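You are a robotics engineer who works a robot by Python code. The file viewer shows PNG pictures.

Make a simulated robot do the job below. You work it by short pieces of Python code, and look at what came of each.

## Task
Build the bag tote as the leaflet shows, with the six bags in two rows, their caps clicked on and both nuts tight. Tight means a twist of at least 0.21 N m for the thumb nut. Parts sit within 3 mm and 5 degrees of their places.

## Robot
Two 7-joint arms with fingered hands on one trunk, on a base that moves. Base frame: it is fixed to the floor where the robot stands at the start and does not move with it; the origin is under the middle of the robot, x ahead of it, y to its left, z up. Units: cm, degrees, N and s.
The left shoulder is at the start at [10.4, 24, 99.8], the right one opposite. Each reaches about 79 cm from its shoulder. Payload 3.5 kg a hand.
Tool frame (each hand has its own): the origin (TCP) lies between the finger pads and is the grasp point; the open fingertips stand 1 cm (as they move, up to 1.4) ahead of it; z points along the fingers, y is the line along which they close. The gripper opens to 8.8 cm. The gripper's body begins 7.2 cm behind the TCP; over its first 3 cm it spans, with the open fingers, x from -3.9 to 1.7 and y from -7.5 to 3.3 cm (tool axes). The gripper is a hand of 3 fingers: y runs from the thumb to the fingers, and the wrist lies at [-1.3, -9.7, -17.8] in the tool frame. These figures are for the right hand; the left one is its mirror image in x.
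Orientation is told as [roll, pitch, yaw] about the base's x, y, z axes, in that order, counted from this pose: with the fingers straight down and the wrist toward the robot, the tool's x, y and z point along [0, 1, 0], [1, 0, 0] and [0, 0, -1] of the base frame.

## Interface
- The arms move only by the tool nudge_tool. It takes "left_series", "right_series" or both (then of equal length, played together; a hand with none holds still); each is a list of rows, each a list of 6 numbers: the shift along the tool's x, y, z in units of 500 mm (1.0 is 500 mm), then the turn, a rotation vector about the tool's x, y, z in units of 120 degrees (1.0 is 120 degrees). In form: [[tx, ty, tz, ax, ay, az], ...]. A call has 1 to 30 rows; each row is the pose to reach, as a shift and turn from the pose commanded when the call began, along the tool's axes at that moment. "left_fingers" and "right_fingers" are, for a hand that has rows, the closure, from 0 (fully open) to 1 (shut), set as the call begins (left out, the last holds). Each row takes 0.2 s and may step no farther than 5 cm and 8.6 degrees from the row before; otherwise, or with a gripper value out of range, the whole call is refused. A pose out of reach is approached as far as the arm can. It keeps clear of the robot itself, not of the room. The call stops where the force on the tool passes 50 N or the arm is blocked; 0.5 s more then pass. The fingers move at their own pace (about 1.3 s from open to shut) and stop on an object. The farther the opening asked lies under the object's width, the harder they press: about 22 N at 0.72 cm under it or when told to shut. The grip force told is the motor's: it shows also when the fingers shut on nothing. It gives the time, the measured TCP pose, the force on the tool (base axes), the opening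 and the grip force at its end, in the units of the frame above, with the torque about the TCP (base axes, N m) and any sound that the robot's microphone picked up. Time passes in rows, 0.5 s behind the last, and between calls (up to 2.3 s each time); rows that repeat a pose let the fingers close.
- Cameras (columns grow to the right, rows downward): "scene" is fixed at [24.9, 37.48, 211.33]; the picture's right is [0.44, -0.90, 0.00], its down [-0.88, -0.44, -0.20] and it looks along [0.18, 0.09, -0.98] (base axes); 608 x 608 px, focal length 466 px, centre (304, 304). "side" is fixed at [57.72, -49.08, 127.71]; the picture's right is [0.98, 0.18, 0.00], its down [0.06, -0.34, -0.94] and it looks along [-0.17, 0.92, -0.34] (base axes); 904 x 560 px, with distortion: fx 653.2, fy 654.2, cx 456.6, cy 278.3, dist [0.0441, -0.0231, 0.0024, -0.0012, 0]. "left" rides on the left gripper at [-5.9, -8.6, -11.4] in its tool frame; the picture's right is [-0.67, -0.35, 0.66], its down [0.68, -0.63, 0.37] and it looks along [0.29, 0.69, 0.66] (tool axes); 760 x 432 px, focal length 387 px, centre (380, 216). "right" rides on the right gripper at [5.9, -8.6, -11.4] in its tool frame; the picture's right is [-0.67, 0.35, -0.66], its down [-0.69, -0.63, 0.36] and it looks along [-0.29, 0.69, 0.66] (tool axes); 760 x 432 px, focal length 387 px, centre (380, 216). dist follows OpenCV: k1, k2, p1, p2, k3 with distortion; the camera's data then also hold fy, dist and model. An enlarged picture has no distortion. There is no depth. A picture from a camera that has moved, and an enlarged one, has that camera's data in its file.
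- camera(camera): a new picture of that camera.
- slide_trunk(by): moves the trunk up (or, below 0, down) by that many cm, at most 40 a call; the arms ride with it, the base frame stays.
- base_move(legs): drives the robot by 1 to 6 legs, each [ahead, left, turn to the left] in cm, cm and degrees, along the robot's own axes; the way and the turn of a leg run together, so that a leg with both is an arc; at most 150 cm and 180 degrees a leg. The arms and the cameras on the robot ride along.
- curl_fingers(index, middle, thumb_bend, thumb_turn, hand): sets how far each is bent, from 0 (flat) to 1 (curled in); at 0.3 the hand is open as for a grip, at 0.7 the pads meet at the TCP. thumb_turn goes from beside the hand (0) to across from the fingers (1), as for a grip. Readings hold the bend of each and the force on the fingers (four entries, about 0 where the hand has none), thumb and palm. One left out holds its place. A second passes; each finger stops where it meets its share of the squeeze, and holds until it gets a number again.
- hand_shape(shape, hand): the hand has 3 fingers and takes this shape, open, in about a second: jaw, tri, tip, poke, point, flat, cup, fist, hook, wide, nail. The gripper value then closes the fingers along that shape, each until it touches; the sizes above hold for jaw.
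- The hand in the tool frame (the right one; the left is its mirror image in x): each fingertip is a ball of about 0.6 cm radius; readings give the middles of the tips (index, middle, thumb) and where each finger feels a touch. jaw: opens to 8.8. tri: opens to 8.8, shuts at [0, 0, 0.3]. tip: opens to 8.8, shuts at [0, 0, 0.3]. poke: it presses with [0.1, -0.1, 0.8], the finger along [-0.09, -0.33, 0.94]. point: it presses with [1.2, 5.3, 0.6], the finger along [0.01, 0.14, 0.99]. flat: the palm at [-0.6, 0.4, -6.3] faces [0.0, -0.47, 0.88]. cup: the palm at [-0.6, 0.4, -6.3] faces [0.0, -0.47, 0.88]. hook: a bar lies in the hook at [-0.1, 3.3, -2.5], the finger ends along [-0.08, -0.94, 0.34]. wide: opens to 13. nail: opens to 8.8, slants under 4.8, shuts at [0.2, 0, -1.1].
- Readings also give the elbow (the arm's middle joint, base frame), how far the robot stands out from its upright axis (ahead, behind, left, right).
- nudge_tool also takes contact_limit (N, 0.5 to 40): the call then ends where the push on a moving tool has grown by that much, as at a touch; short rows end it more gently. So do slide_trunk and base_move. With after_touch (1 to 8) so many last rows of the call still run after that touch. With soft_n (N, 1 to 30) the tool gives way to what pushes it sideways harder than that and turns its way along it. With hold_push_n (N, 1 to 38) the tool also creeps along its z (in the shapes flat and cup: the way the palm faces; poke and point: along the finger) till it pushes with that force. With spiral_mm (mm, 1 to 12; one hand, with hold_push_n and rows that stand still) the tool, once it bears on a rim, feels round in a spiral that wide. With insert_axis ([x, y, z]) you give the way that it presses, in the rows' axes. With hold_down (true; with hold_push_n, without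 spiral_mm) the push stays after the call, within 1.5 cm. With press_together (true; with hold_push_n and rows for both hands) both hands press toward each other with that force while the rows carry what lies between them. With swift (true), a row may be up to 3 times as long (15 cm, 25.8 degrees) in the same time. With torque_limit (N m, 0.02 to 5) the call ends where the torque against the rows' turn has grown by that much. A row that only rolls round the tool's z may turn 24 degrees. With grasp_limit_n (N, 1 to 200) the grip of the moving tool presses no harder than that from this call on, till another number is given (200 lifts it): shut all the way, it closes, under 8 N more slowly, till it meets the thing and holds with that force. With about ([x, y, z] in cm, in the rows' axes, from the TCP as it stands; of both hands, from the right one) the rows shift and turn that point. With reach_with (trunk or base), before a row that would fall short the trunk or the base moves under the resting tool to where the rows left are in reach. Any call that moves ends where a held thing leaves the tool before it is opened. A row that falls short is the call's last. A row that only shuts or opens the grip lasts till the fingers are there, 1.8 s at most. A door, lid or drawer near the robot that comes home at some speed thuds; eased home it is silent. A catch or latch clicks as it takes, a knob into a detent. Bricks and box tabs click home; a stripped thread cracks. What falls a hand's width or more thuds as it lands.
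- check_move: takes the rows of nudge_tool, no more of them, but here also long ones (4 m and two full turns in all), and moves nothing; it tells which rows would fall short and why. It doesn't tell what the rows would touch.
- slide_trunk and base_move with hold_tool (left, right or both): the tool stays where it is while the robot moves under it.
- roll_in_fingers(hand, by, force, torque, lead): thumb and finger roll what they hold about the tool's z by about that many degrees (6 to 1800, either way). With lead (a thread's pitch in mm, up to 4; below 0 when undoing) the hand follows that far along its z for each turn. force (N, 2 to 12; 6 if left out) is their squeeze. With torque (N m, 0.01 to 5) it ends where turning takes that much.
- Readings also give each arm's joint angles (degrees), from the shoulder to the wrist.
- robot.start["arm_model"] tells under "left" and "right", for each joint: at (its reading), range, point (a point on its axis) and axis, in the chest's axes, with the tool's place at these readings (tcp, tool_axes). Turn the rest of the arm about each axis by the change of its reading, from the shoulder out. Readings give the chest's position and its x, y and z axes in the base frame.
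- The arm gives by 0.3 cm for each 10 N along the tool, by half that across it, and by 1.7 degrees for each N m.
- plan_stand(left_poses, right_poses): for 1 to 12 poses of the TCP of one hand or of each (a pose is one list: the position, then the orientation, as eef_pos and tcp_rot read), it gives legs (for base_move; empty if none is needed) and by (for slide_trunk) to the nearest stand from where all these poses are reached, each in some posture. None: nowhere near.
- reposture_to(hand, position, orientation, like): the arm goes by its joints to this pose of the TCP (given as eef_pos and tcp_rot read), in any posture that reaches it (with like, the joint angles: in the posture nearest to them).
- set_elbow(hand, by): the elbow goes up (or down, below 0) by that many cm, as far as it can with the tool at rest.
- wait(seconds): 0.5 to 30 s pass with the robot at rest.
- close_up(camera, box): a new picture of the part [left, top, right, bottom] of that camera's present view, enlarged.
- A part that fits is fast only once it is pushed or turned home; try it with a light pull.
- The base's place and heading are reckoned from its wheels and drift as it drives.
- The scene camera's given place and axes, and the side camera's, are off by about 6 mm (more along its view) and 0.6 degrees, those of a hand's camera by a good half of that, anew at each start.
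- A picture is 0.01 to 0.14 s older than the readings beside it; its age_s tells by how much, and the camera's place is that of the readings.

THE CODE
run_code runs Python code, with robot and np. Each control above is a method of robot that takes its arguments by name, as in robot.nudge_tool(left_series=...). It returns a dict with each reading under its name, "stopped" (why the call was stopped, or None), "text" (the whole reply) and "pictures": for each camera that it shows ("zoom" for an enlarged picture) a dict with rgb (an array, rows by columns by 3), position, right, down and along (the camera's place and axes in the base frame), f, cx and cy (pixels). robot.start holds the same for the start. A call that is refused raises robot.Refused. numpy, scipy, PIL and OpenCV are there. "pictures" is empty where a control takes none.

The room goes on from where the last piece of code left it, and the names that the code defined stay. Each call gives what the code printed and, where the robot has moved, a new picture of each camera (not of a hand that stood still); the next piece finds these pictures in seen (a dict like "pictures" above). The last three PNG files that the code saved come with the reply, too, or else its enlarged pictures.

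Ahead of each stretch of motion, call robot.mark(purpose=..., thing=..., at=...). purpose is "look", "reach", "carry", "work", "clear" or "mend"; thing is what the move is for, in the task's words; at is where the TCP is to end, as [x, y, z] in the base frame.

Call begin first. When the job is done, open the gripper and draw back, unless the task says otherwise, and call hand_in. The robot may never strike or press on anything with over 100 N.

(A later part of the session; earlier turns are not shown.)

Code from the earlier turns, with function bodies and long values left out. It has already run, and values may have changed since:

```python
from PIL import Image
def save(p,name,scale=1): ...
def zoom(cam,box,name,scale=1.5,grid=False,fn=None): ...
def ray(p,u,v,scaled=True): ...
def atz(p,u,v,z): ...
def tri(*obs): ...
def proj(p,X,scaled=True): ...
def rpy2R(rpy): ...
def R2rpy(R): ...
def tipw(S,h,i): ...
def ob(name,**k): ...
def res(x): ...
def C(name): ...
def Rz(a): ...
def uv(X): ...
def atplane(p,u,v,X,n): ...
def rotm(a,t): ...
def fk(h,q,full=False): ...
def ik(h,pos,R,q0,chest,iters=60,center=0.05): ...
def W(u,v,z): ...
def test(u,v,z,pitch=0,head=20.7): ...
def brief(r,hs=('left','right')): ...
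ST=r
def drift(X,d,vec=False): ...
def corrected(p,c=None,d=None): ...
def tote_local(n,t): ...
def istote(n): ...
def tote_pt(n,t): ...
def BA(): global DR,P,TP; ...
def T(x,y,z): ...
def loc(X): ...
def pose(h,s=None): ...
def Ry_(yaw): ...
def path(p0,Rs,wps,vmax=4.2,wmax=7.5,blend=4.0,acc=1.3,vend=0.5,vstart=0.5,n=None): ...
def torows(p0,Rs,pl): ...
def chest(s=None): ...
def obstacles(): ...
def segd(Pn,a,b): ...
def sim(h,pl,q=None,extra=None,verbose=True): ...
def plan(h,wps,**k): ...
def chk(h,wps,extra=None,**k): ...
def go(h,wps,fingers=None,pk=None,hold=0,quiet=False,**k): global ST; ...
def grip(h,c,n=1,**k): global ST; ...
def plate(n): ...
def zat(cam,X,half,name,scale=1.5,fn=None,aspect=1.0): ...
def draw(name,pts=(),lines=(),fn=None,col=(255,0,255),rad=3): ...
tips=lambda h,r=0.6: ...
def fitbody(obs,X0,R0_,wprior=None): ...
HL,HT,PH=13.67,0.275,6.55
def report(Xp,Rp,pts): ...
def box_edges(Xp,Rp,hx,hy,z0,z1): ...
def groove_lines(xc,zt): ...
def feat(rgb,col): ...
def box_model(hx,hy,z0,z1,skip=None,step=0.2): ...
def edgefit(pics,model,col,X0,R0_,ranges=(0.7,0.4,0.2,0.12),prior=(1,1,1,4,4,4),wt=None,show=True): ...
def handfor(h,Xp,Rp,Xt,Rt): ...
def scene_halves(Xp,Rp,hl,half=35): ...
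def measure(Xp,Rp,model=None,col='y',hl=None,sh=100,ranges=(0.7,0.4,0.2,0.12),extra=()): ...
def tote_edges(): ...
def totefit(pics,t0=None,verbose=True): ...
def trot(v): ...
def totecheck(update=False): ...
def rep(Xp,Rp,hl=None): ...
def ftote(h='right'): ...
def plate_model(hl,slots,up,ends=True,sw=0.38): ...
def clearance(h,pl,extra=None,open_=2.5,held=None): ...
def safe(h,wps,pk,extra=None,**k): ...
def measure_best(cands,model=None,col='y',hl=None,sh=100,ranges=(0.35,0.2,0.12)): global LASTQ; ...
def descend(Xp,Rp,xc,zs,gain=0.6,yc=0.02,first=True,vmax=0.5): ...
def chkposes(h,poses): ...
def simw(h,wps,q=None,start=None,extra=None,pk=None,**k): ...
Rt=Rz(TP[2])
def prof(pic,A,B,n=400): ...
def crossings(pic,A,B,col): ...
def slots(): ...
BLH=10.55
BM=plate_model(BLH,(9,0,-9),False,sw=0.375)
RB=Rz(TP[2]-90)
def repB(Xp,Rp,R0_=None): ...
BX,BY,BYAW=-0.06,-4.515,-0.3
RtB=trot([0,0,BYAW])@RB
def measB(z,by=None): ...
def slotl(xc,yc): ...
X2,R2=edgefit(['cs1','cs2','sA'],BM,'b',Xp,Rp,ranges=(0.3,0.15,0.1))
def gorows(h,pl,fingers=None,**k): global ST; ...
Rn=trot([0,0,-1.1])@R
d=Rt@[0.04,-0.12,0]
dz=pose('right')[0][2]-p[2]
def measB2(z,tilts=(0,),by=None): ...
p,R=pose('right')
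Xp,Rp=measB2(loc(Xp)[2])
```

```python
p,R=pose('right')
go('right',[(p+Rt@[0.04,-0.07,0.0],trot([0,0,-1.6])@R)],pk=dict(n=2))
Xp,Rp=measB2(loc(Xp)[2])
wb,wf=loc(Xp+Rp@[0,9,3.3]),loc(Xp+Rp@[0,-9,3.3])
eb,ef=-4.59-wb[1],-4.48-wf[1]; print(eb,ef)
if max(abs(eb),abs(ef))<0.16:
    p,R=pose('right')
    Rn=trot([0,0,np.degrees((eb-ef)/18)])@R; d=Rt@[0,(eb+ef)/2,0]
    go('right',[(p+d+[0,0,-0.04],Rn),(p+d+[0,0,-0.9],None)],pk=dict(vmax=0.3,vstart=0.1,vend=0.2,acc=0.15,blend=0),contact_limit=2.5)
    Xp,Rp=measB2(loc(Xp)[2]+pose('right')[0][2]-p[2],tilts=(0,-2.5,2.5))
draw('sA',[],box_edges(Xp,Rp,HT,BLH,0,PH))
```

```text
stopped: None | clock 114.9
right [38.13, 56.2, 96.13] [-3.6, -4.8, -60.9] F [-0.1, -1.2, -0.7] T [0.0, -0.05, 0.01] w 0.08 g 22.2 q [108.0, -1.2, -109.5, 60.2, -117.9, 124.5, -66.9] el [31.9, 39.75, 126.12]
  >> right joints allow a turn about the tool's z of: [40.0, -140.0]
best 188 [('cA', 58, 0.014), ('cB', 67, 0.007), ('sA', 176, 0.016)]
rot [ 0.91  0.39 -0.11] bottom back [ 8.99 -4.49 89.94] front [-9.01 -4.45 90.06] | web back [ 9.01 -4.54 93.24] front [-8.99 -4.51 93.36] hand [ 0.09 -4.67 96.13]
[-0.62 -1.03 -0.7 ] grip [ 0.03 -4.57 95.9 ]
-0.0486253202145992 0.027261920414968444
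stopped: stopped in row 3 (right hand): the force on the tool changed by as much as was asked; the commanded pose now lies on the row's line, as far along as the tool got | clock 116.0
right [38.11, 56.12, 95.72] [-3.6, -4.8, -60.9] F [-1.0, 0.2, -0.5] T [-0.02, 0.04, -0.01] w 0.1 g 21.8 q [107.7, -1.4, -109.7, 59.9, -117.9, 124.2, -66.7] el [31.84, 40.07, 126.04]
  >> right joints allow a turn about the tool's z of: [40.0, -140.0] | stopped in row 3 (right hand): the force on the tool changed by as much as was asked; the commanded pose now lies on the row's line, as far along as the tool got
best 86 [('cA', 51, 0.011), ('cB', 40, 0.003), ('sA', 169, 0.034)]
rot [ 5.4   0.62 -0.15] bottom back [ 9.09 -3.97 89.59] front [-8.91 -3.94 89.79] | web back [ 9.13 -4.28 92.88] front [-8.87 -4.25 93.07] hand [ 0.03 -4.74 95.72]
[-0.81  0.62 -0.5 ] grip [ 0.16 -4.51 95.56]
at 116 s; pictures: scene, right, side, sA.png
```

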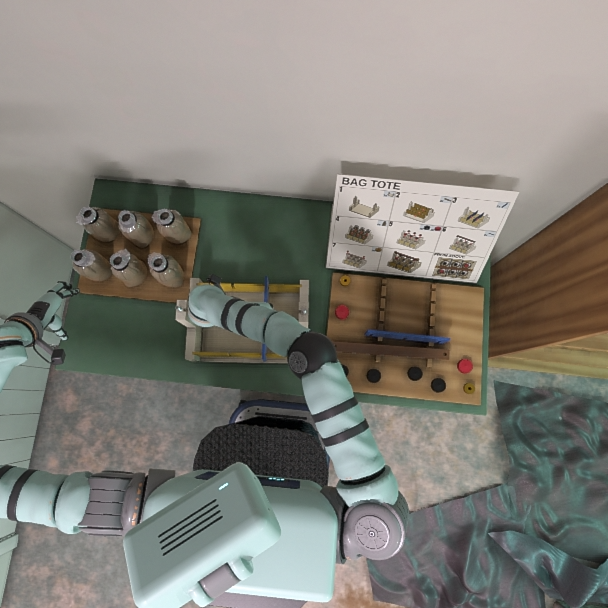

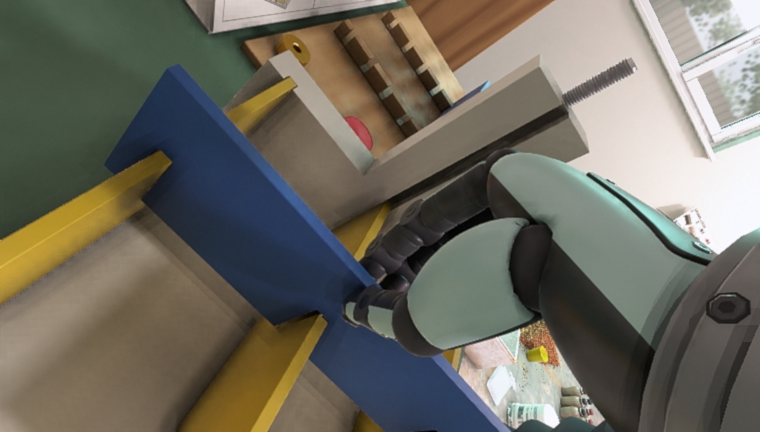

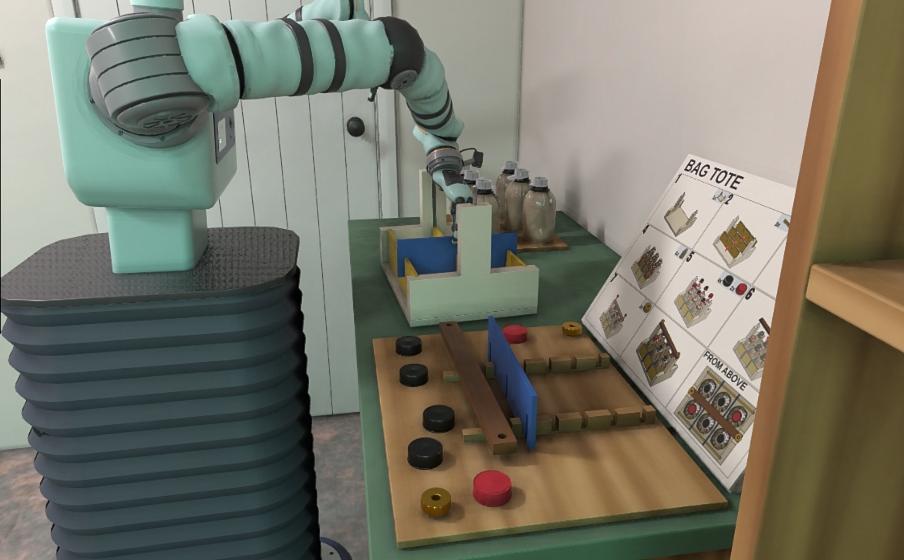

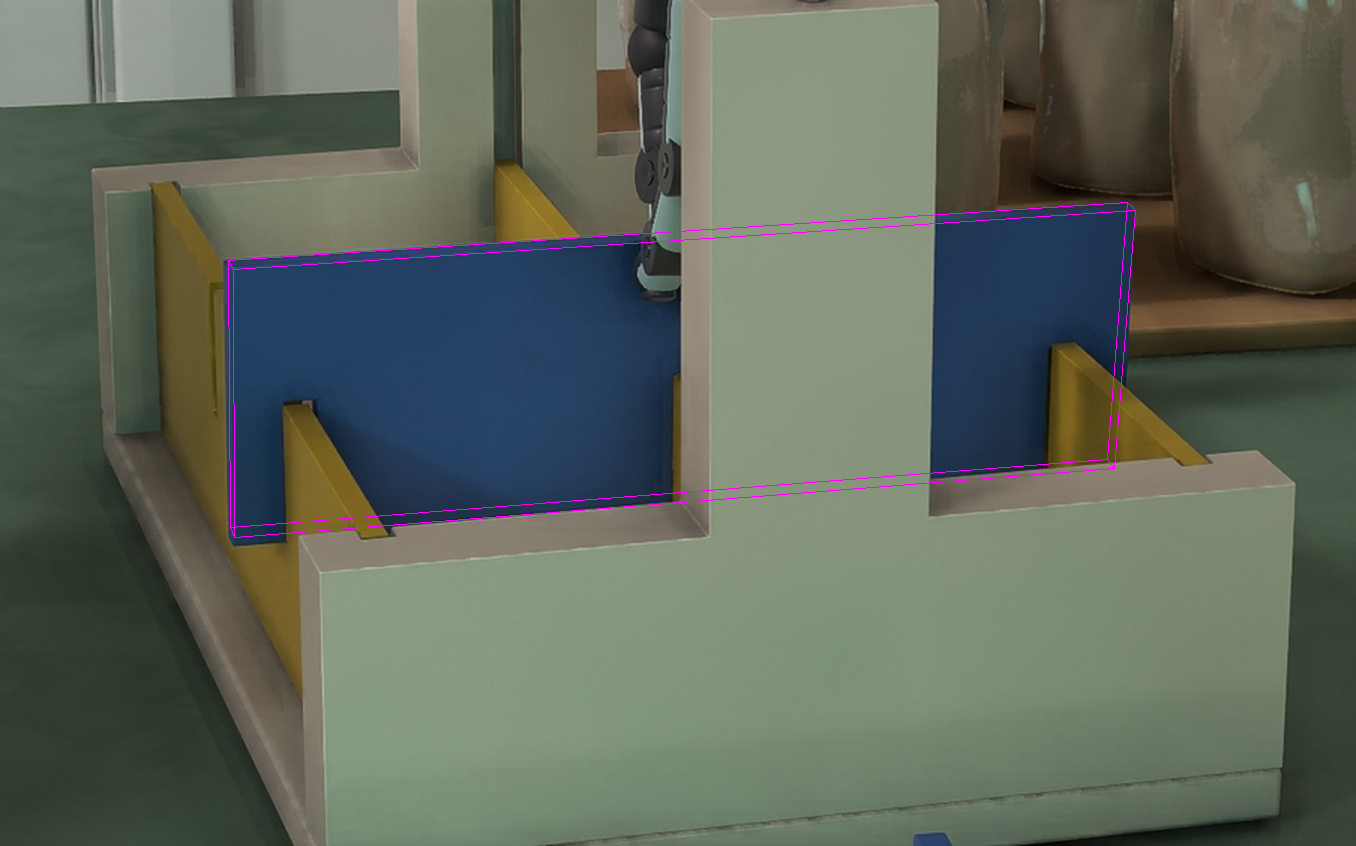

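```python
Xp,Rp=measure_best([(T(0.05,yy,89.7),trot([a,0.5,0])@RB) for a,yy in((0,-4.55),(2,-4.35),(-2,-4.7),(1,-4.45))],model=BM,col='b',hl=BLH,sh=90,ranges=(0.25,0.15,0.1)); repB(Xp,Rp)
zat('side',T(-5,-4.5,92),45,'sB',1.4,fn=False); draw('sB',[],box_edges(Xp,Rp,HT,BLH,0,PH))
zoom('right',[100,130,340,350],'rB',1.8)['ep']=2
zat('scene',T(9,-4.5,94),22,'cs1',1.2,fn=False); draw('cs1',[],box_edges(Xp,Rp,HT,BLH,0,PH)+slotl(8.95,-4.611))
```

```text
best 142 [('cA', 40, 0.013), ('cB', 59, 0.005), ('sA', 148, 0.019)]
rot [ 0.75  0.6  -0.27] bottom back [ 9.01 -4.52 89.59] front [-8.99 -4.43 89.78] | web back [ 9.05 -4.56 92.89] front [-8.95 -4.48 93.08] hand [ 0.03 -4.74 95.72]
at 116 s; pictures: sB.png, rB.png, cs1.png
```

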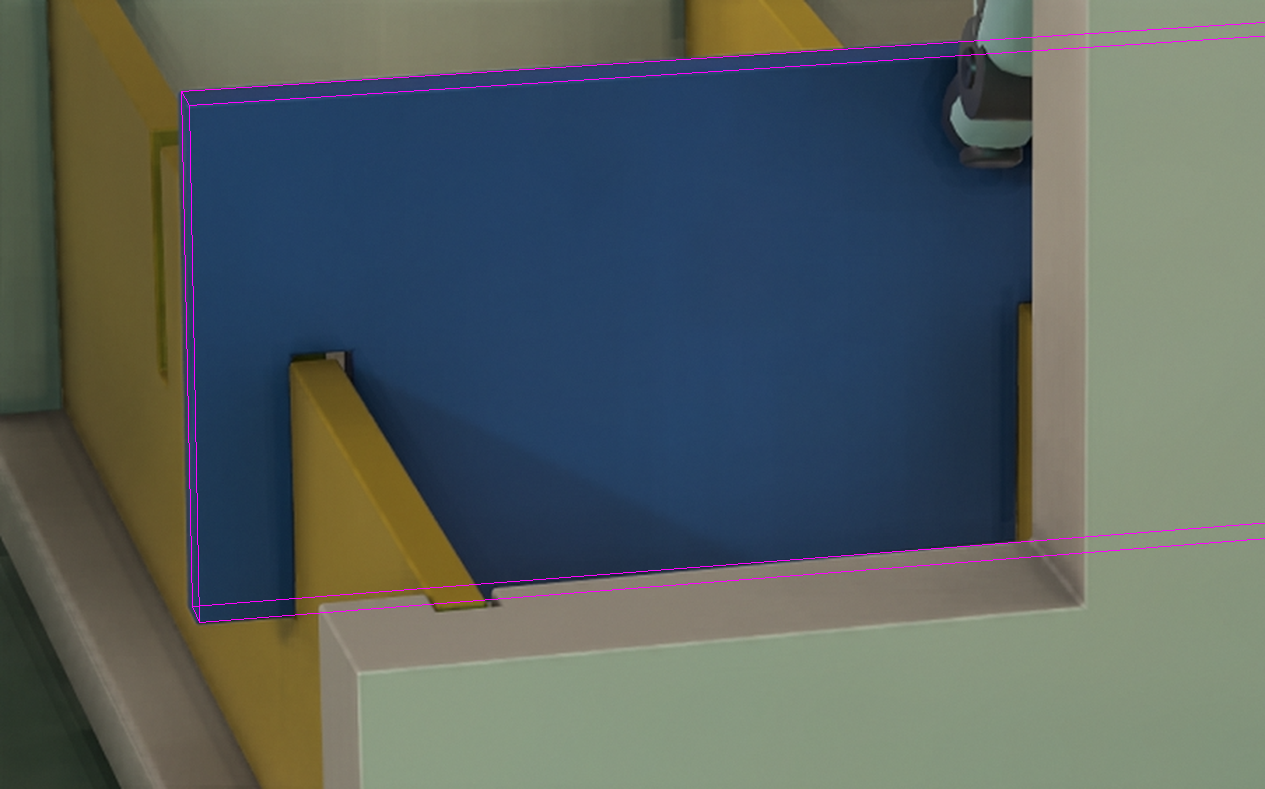

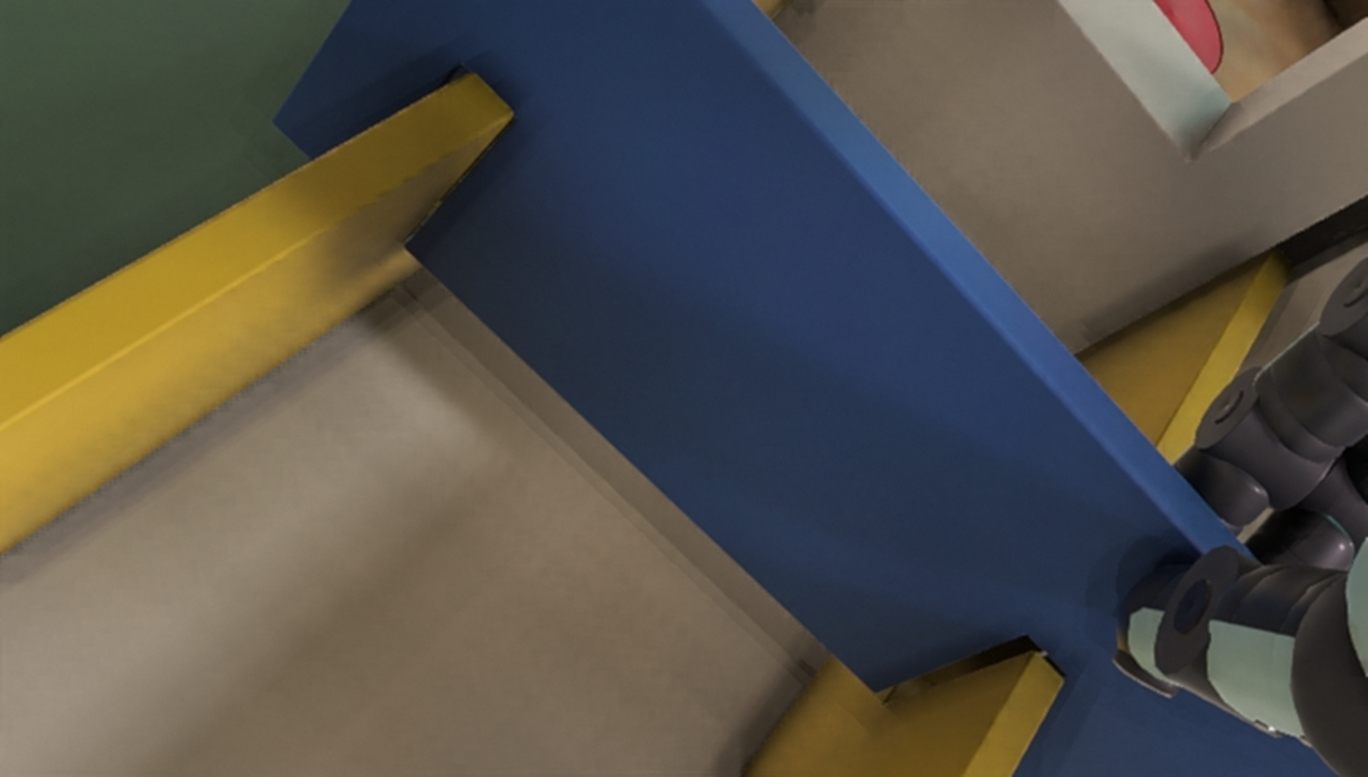

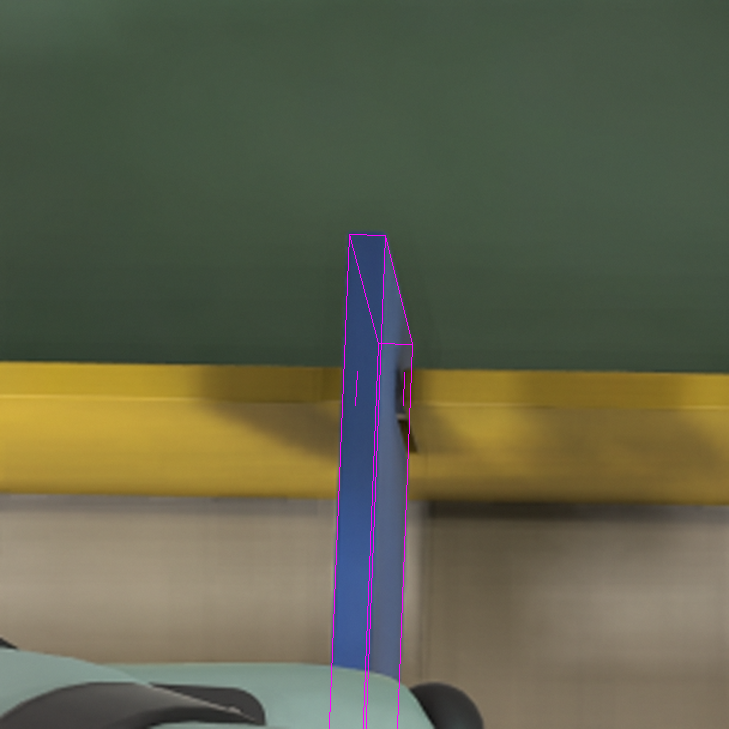

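```python
p,R=pose('right'); d=Rt@[-0.11,0,0]
gorows('right',[(p+d+[0,0,.03],R),(p+d,R),(p+d+[0,0,-.2],R),(p+d+[0,0,-.45],R),(p+d+[0,0,-.7],R)],contact_limit=3); brief(ST,('right',))
dz=pose('right')[0][2]-p[2]
Xp,Rp=measure_best([(T(-0.06,-4.5,89.68+dz),trot([0,a,-.3])@RB) for a in(0,-2,2)],model=BM,col='b',hl=BLH,sh=90,ranges=(0.25,0.15,0.1)); repB(Xp,Rp)
draw('sA',[],box_edges(Xp,Rp,HT,BLH,0,PH))
```

```text
stopped: stopped in row 5 (right hand): the force on the tool changed by as much as was asked; the commanded pose now lies on the row's line, as far along as the tool got | clock 117.5
right [38.15, 56.14, 95.6] [-3.6, -4.8, -60.9] F [1.3, 0.7, 1.0] T [-0.02, 0.02, 0.02] w 0.1 g 21.9 q [107.5, -1.4, -109.7, 60.1, -117.9, 123.9, -66.4] el [31.84, 40.07, 126.04]
  >> right joints allow a turn about the tool's z of: [40.0, -140.0] | stopped in row 5 (right hand): the force on the tool changed by as much as was asked; the commanded pose now lies on the row's line, as far along as the tool got
best 148 [('cA', 42, 0.016), ('cB', 62, 0.004), ('sA', 137, 0.017)]
rot [0.74 1.36 0.21] bottom back [ 8.86 -4.5  89.31] front [-9.13 -4.57 89.74] | web back [ 8.94 -4.55 92.61] front [-9.05 -4.61 93.04] hand [ 0.08 -4.74 95.6 ]
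at 118 s; pictures: scene, side, sA.png
```

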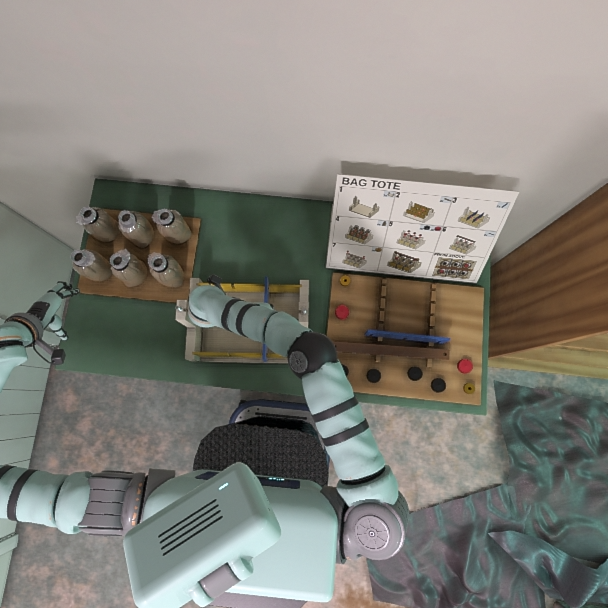

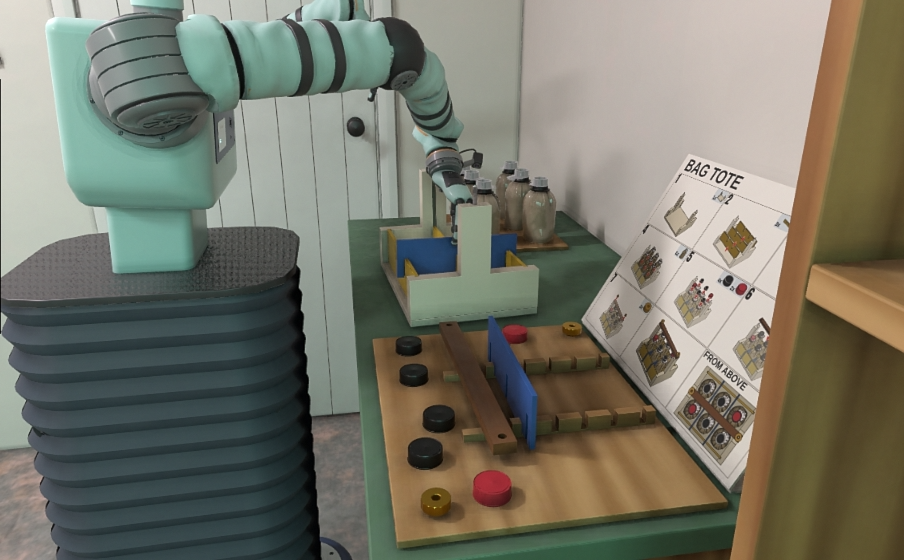

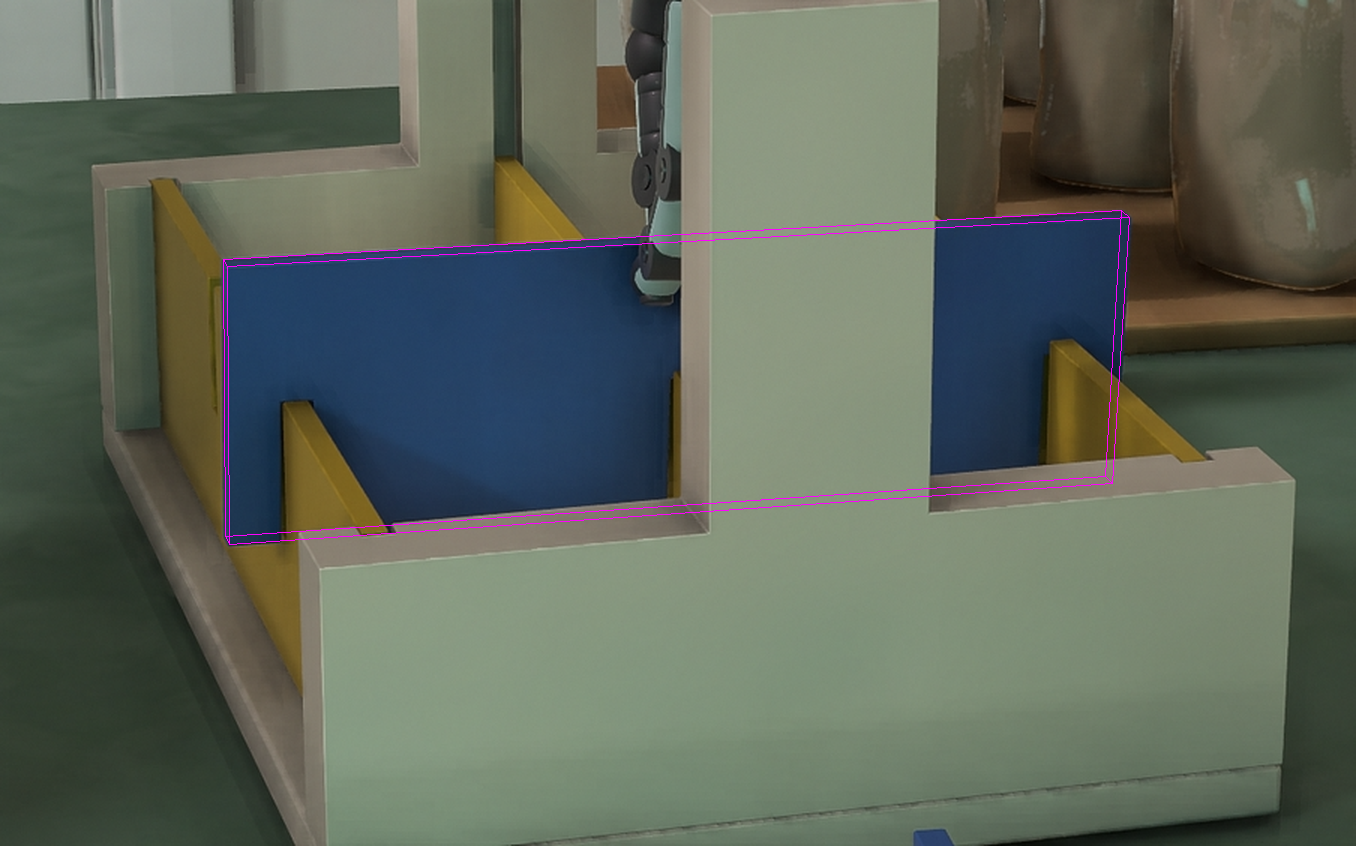

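```python
p,R=pose('right'); d=Rt@[0.0,0.07,0]; Rn=trot([0,0,-1.3])@R
gorows('right',[(p+[0,0,.08],R),(p+d+[0,0,.1],Rn),(p+d+[0,0,.05],Rn),(p+d+[0,0,-.15],Rn),(p+d+[0,0,-.4],Rn),(p+d+[0,0,-.65],Rn)],contact_limit=3.5); brief(ST,('right',))
dz=pose('right')[0][2]-p[2]
Xp,Rp=measure_best([(T(-0.08,-4.5,89.52+dz),trot([0,a,-.3])@RB) for a in(0,1.2,2.5)],model=BM,col='b',hl=BLH,sh=90,ranges=(0.25,0.15,0.1)); repB(Xp,Rp)
draw('sA',[],box_edges(Xp,Rp,HT,BLH,0,PH))
```

```text
stopped: stopped in row 6 (right hand): the force on the tool changed by as much as was asked; the commanded pose now lies on the row's line, as far along as the tool got | clock 119.2
right [38.1, 56.16, 95.63] [-3.6, -4.4, -62.4] F [2.9, 0.6, 0.1] T [-0.04, 0.01, -0.04] w 0.11 g 21.8 q [106.7, -1.0, -108.2, 59.7, -119.6, 125.6, -66.5] el [32.18, 39.78, 125.21]
  >> right joints allow a turn about the tool's z of: [40.0, -150.0] | stopped in row 6 (right hand): the force on the tool changed by as much as was asked; the commanded pose now lies on the row's line, as far along as the tool got
best 142 [('cA', 38, 0.015), ('cB', 59, 0.004), ('sA', 143, 0.018)]
rot [ 0.39  1.14 -0.03] bottom back [ 8.85 -4.54 89.38] front [-9.14 -4.53 89.74] | web back [ 8.92 -4.56 92.68] front [-9.08 -4.55 93.04] hand [ 0.04 -4.7  95.63]
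at 119 s; pictures: scene, side, sA.png
```

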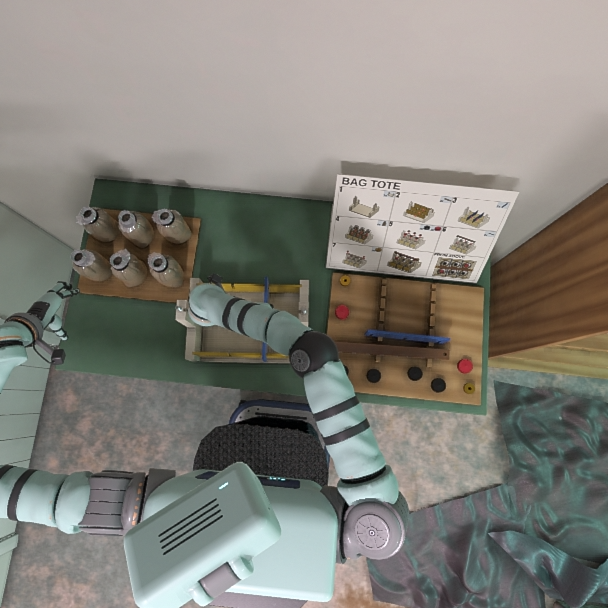

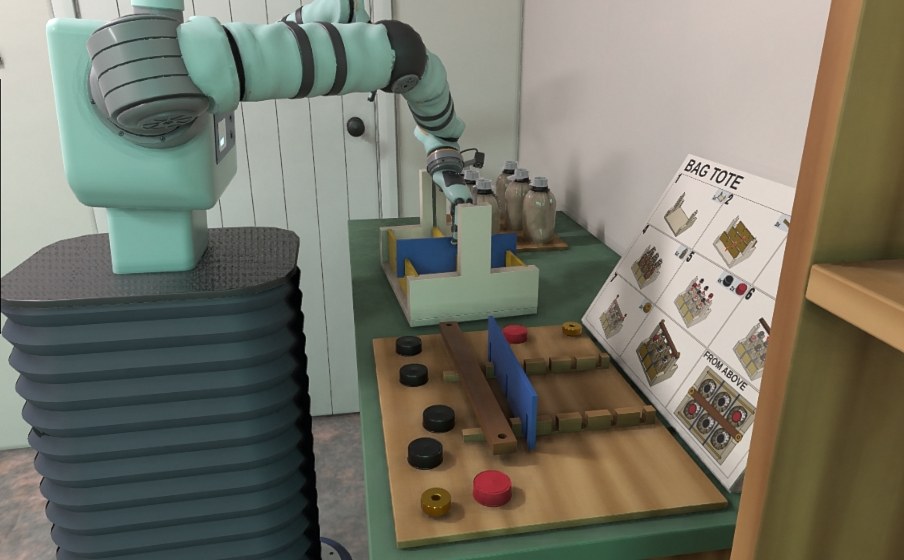

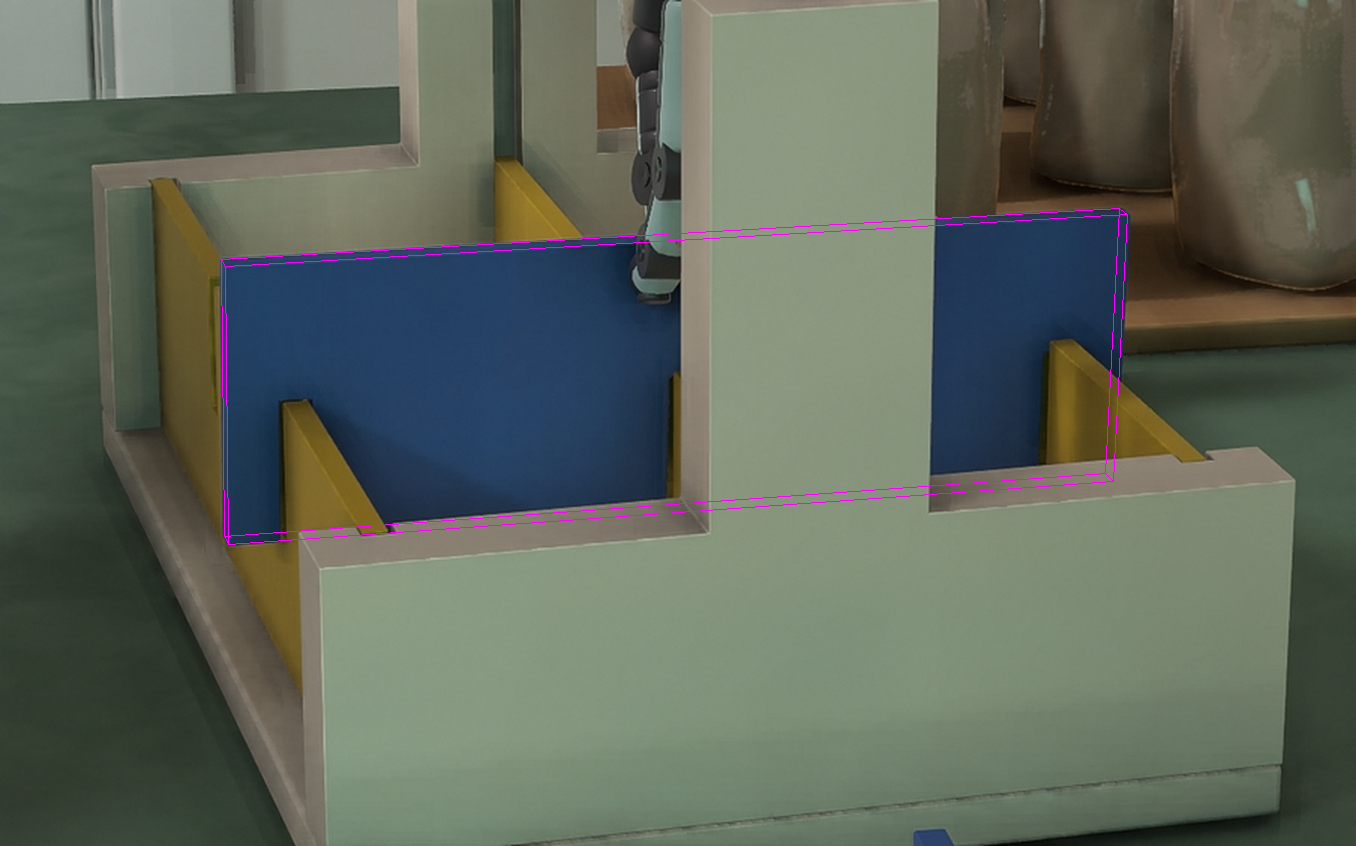

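```python
def frontslot():
    zat('scene',T(-9,4.5,92),25,'cs',fn=False); c=[c[1] for c in crossings('cs',T(-9.06+.17,3.6,93.04),T(-9.06+.17,5.4,93.04),'y')]; print('front yellow: right slot at',round(np.mean(c)-9.03,3),c)
frontslot(); totecheck()
zat('scene',T(-9,-4.5,94),18,'cs2',1.3,fn=False); draw('cs2',[],box_edges(Xp,Rp,HT,BLH,0,PH))
zat('side',T(-9,-4.5,92),38,'sB',1.4)
```

```text
front yellow: right slot at -4.485 [np.float64(4.18646616541353), np.float64(4.903759398496239)]
tote [35.99 60.37 26.08] 85 med 0.021 shift in tote axes [-0.    0.01] -0.003
at 119 s; pictures: cs2.png, sB.png
```

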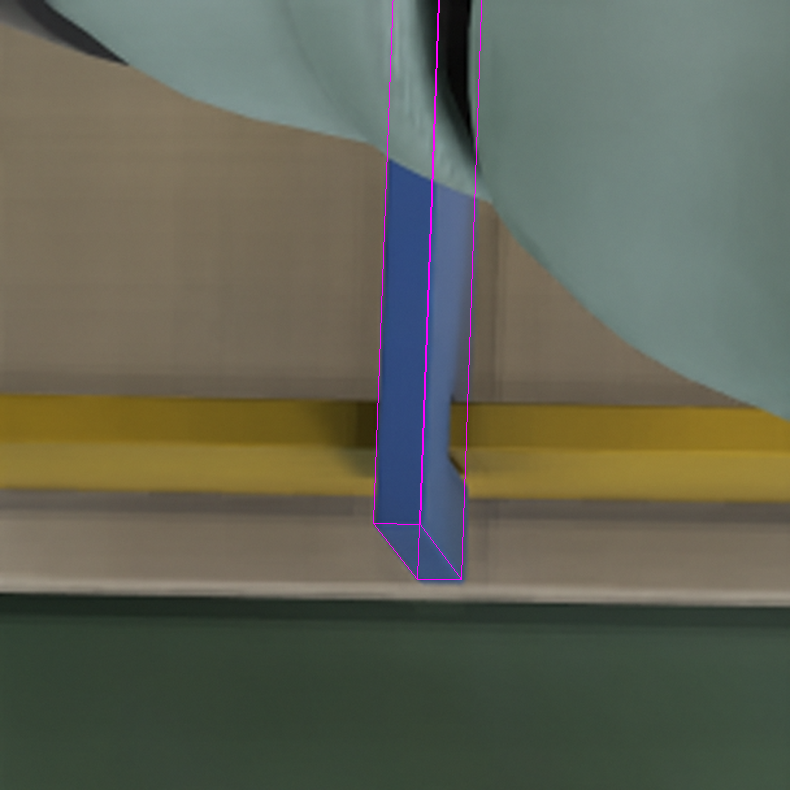

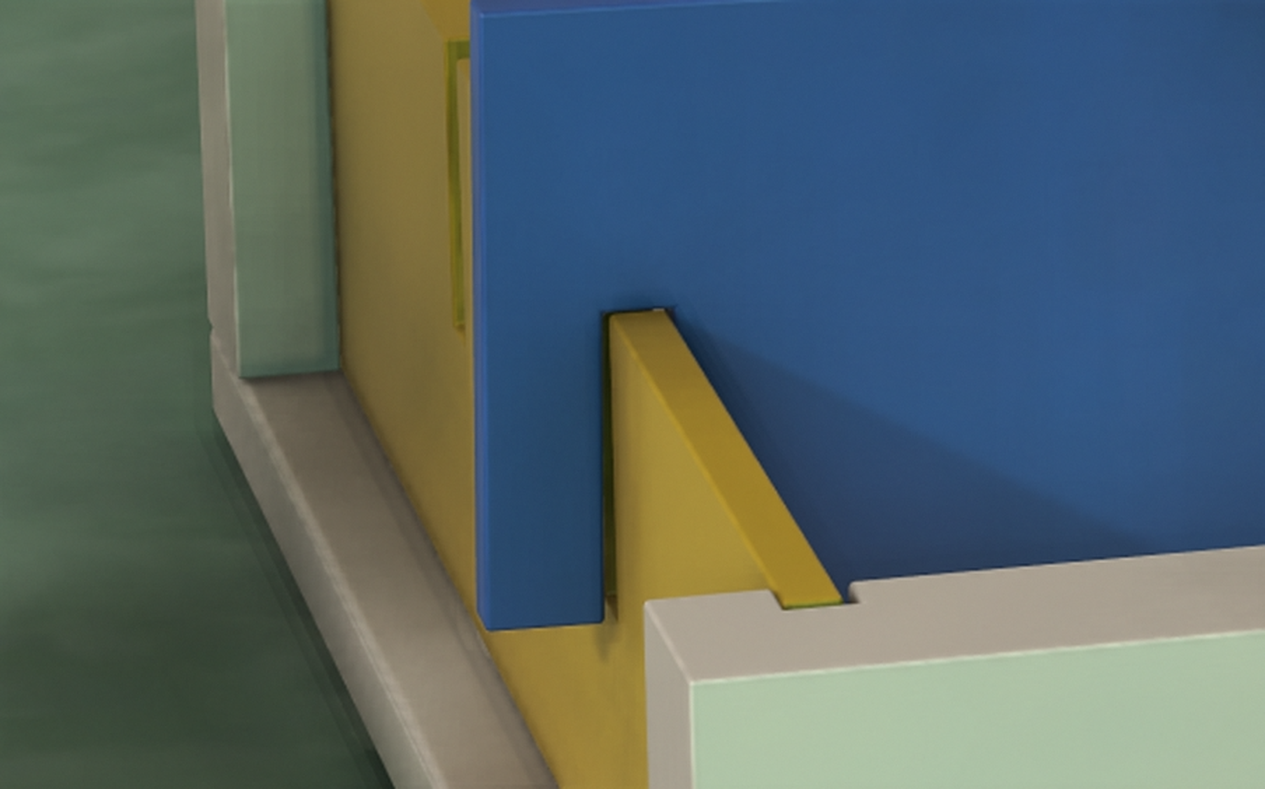

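```python
p,R=pose('right'); d=Rt@[0.15,0.0,0]; Rn=trot([0,-0.8,0])@R
gorows('right',[(p+d+[0,0,.05],Rn),(p+d+[0,0,.0],Rn),(p+d+[0,0,-.2],Rn),(p+d+[0,0,-.45],Rn),(p+d+[0,0,-.7],Rn)],contact_limit=5); brief(ST,('right',))
dz=pose('right')[0][2]-p[2]
Xp,Rp=measure_best([(T(-0.06,-4.52,89.55+dz),trot([0,a,-.2])@RB) for a in(0,1.2,2.5)],model=BM,col='b',hl=BLH,sh=90,ranges=(0.25,0.15,0.1)); repB(Xp,Rp)
zat('side',T(-9,-4.5,92),38,'sB',1.1)
```

```text
stopped: None | clock 120.6
right [38.19, 56.27, 94.92] [-3.0, -4.5, -62.4] F [0.7, -0.5, 0.1] T [-0.01, 0.0, 0.0] w 0.11 g 22.0 q [103.6, -1.5, -106.0, 58.2, -125.2, 127.9, -67.4] el [32.2, 39.61, 124.08]
  >> right joints allow a turn about the tool's z of: [40.0, -150.0]
best 118 [('cA', 34, 0.015), ('cB', 53, 0.004), ('sA', 131, 0.02)]
rot [ 0.74  0.42 -0.4 ] bottom back [ 9.01 -4.5  88.76] front [-8.99 -4.37 88.89] | web back [ 9.03 -4.54 92.06] front [-8.97 -4.42 92.19] hand [ 0.17 -4.64 94.92]
at 121 s; pictures: scene, right, side, sB.png
```

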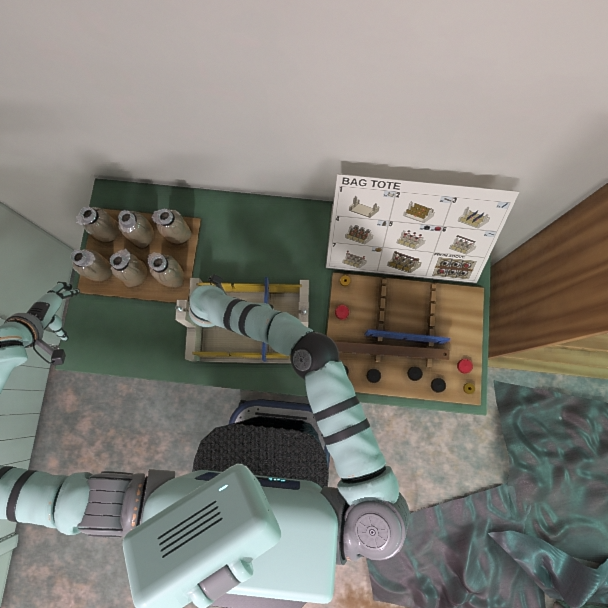

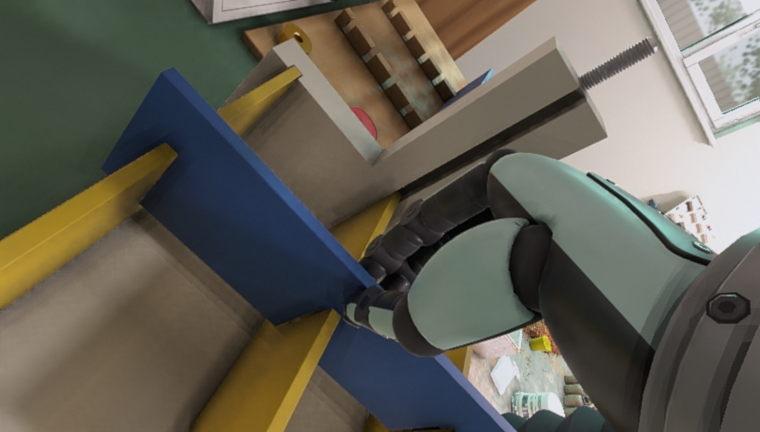

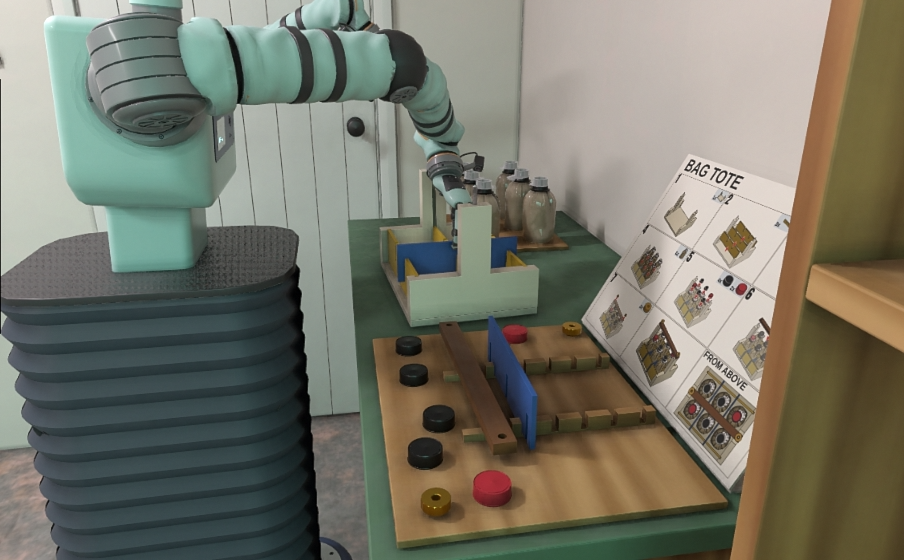

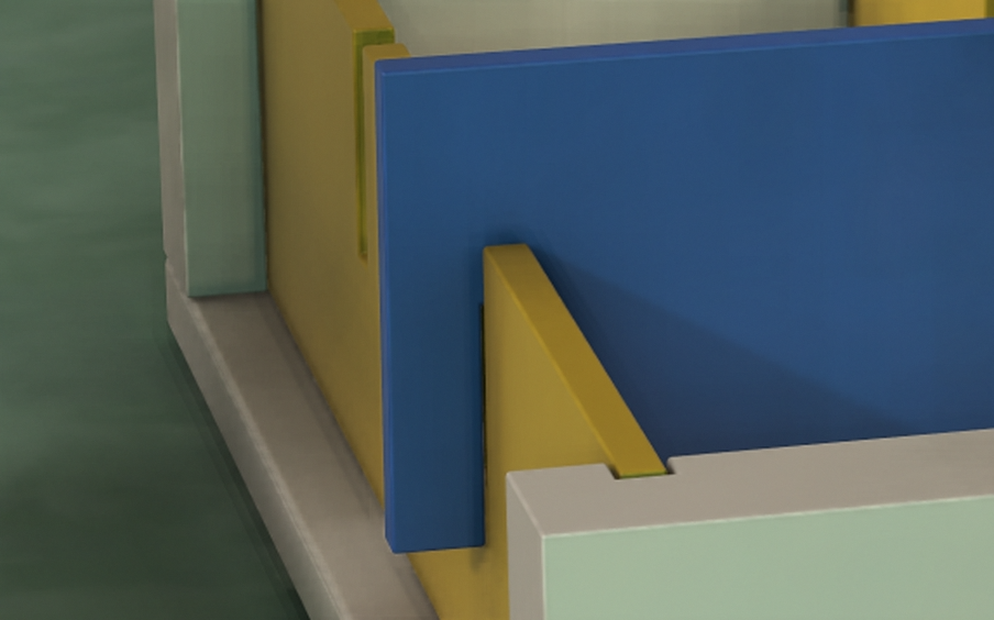

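```python
robot.mark(purpose='carry',thing='blue divider',at=list(T(0,-4.5,94.2)))
p,R=pose('right')
go('right',[(p+Rt@[-0.03,-0.03,-0.7],R)],pk=dict(n=3),contact_limit=4)
robot.mark(purpose='clear',thing='blue divider',at=list(T(0,-4.5,96)))
grip('right',0.76)
zat('side',T(0,-4.5,92),90,'sB',1.3)
```

```text
stopped: None | clock 121.6
right [38.19, 56.21, 94.32] [-3.0, -4.5, -62.4] F [-0.3, 0.0, -0.2] T [0.0, -0.02, -0.01] w 0.11 g 21.8 q [101.0, -1.4, -103.1, 57.7, -131.3, 130.9, -69.1] el [32.52, 39.49, 122.91]
  >> right joints allow a turn about the tool's z of: [40.0, -150.0]
stopped: None | clock 123.1
right [38.19, 56.22, 94.32] [-3.0, -4.5, -62.4] F [-0.2, -0.5, -0.4] T [0.01, -0.02, -0.01] w 2.06 g 0.0 q [101.0, -1.4, -103.1, 57.8, -131.2, 130.9, -69.0] el [32.52, 39.49, 122.91]
  >> right joints allow a turn about the tool's z of: [40.0, -150.0]
tips [[0.59, 1.54, 0.34], [-1.02, 1.57, 0.28], [0.09, -1.65, 0.17]] ff [0.1, 0.0, 0.1, 0.0, 0.1, 0.1]
at 123 s; pictures: scene, right, side, sB.png
```

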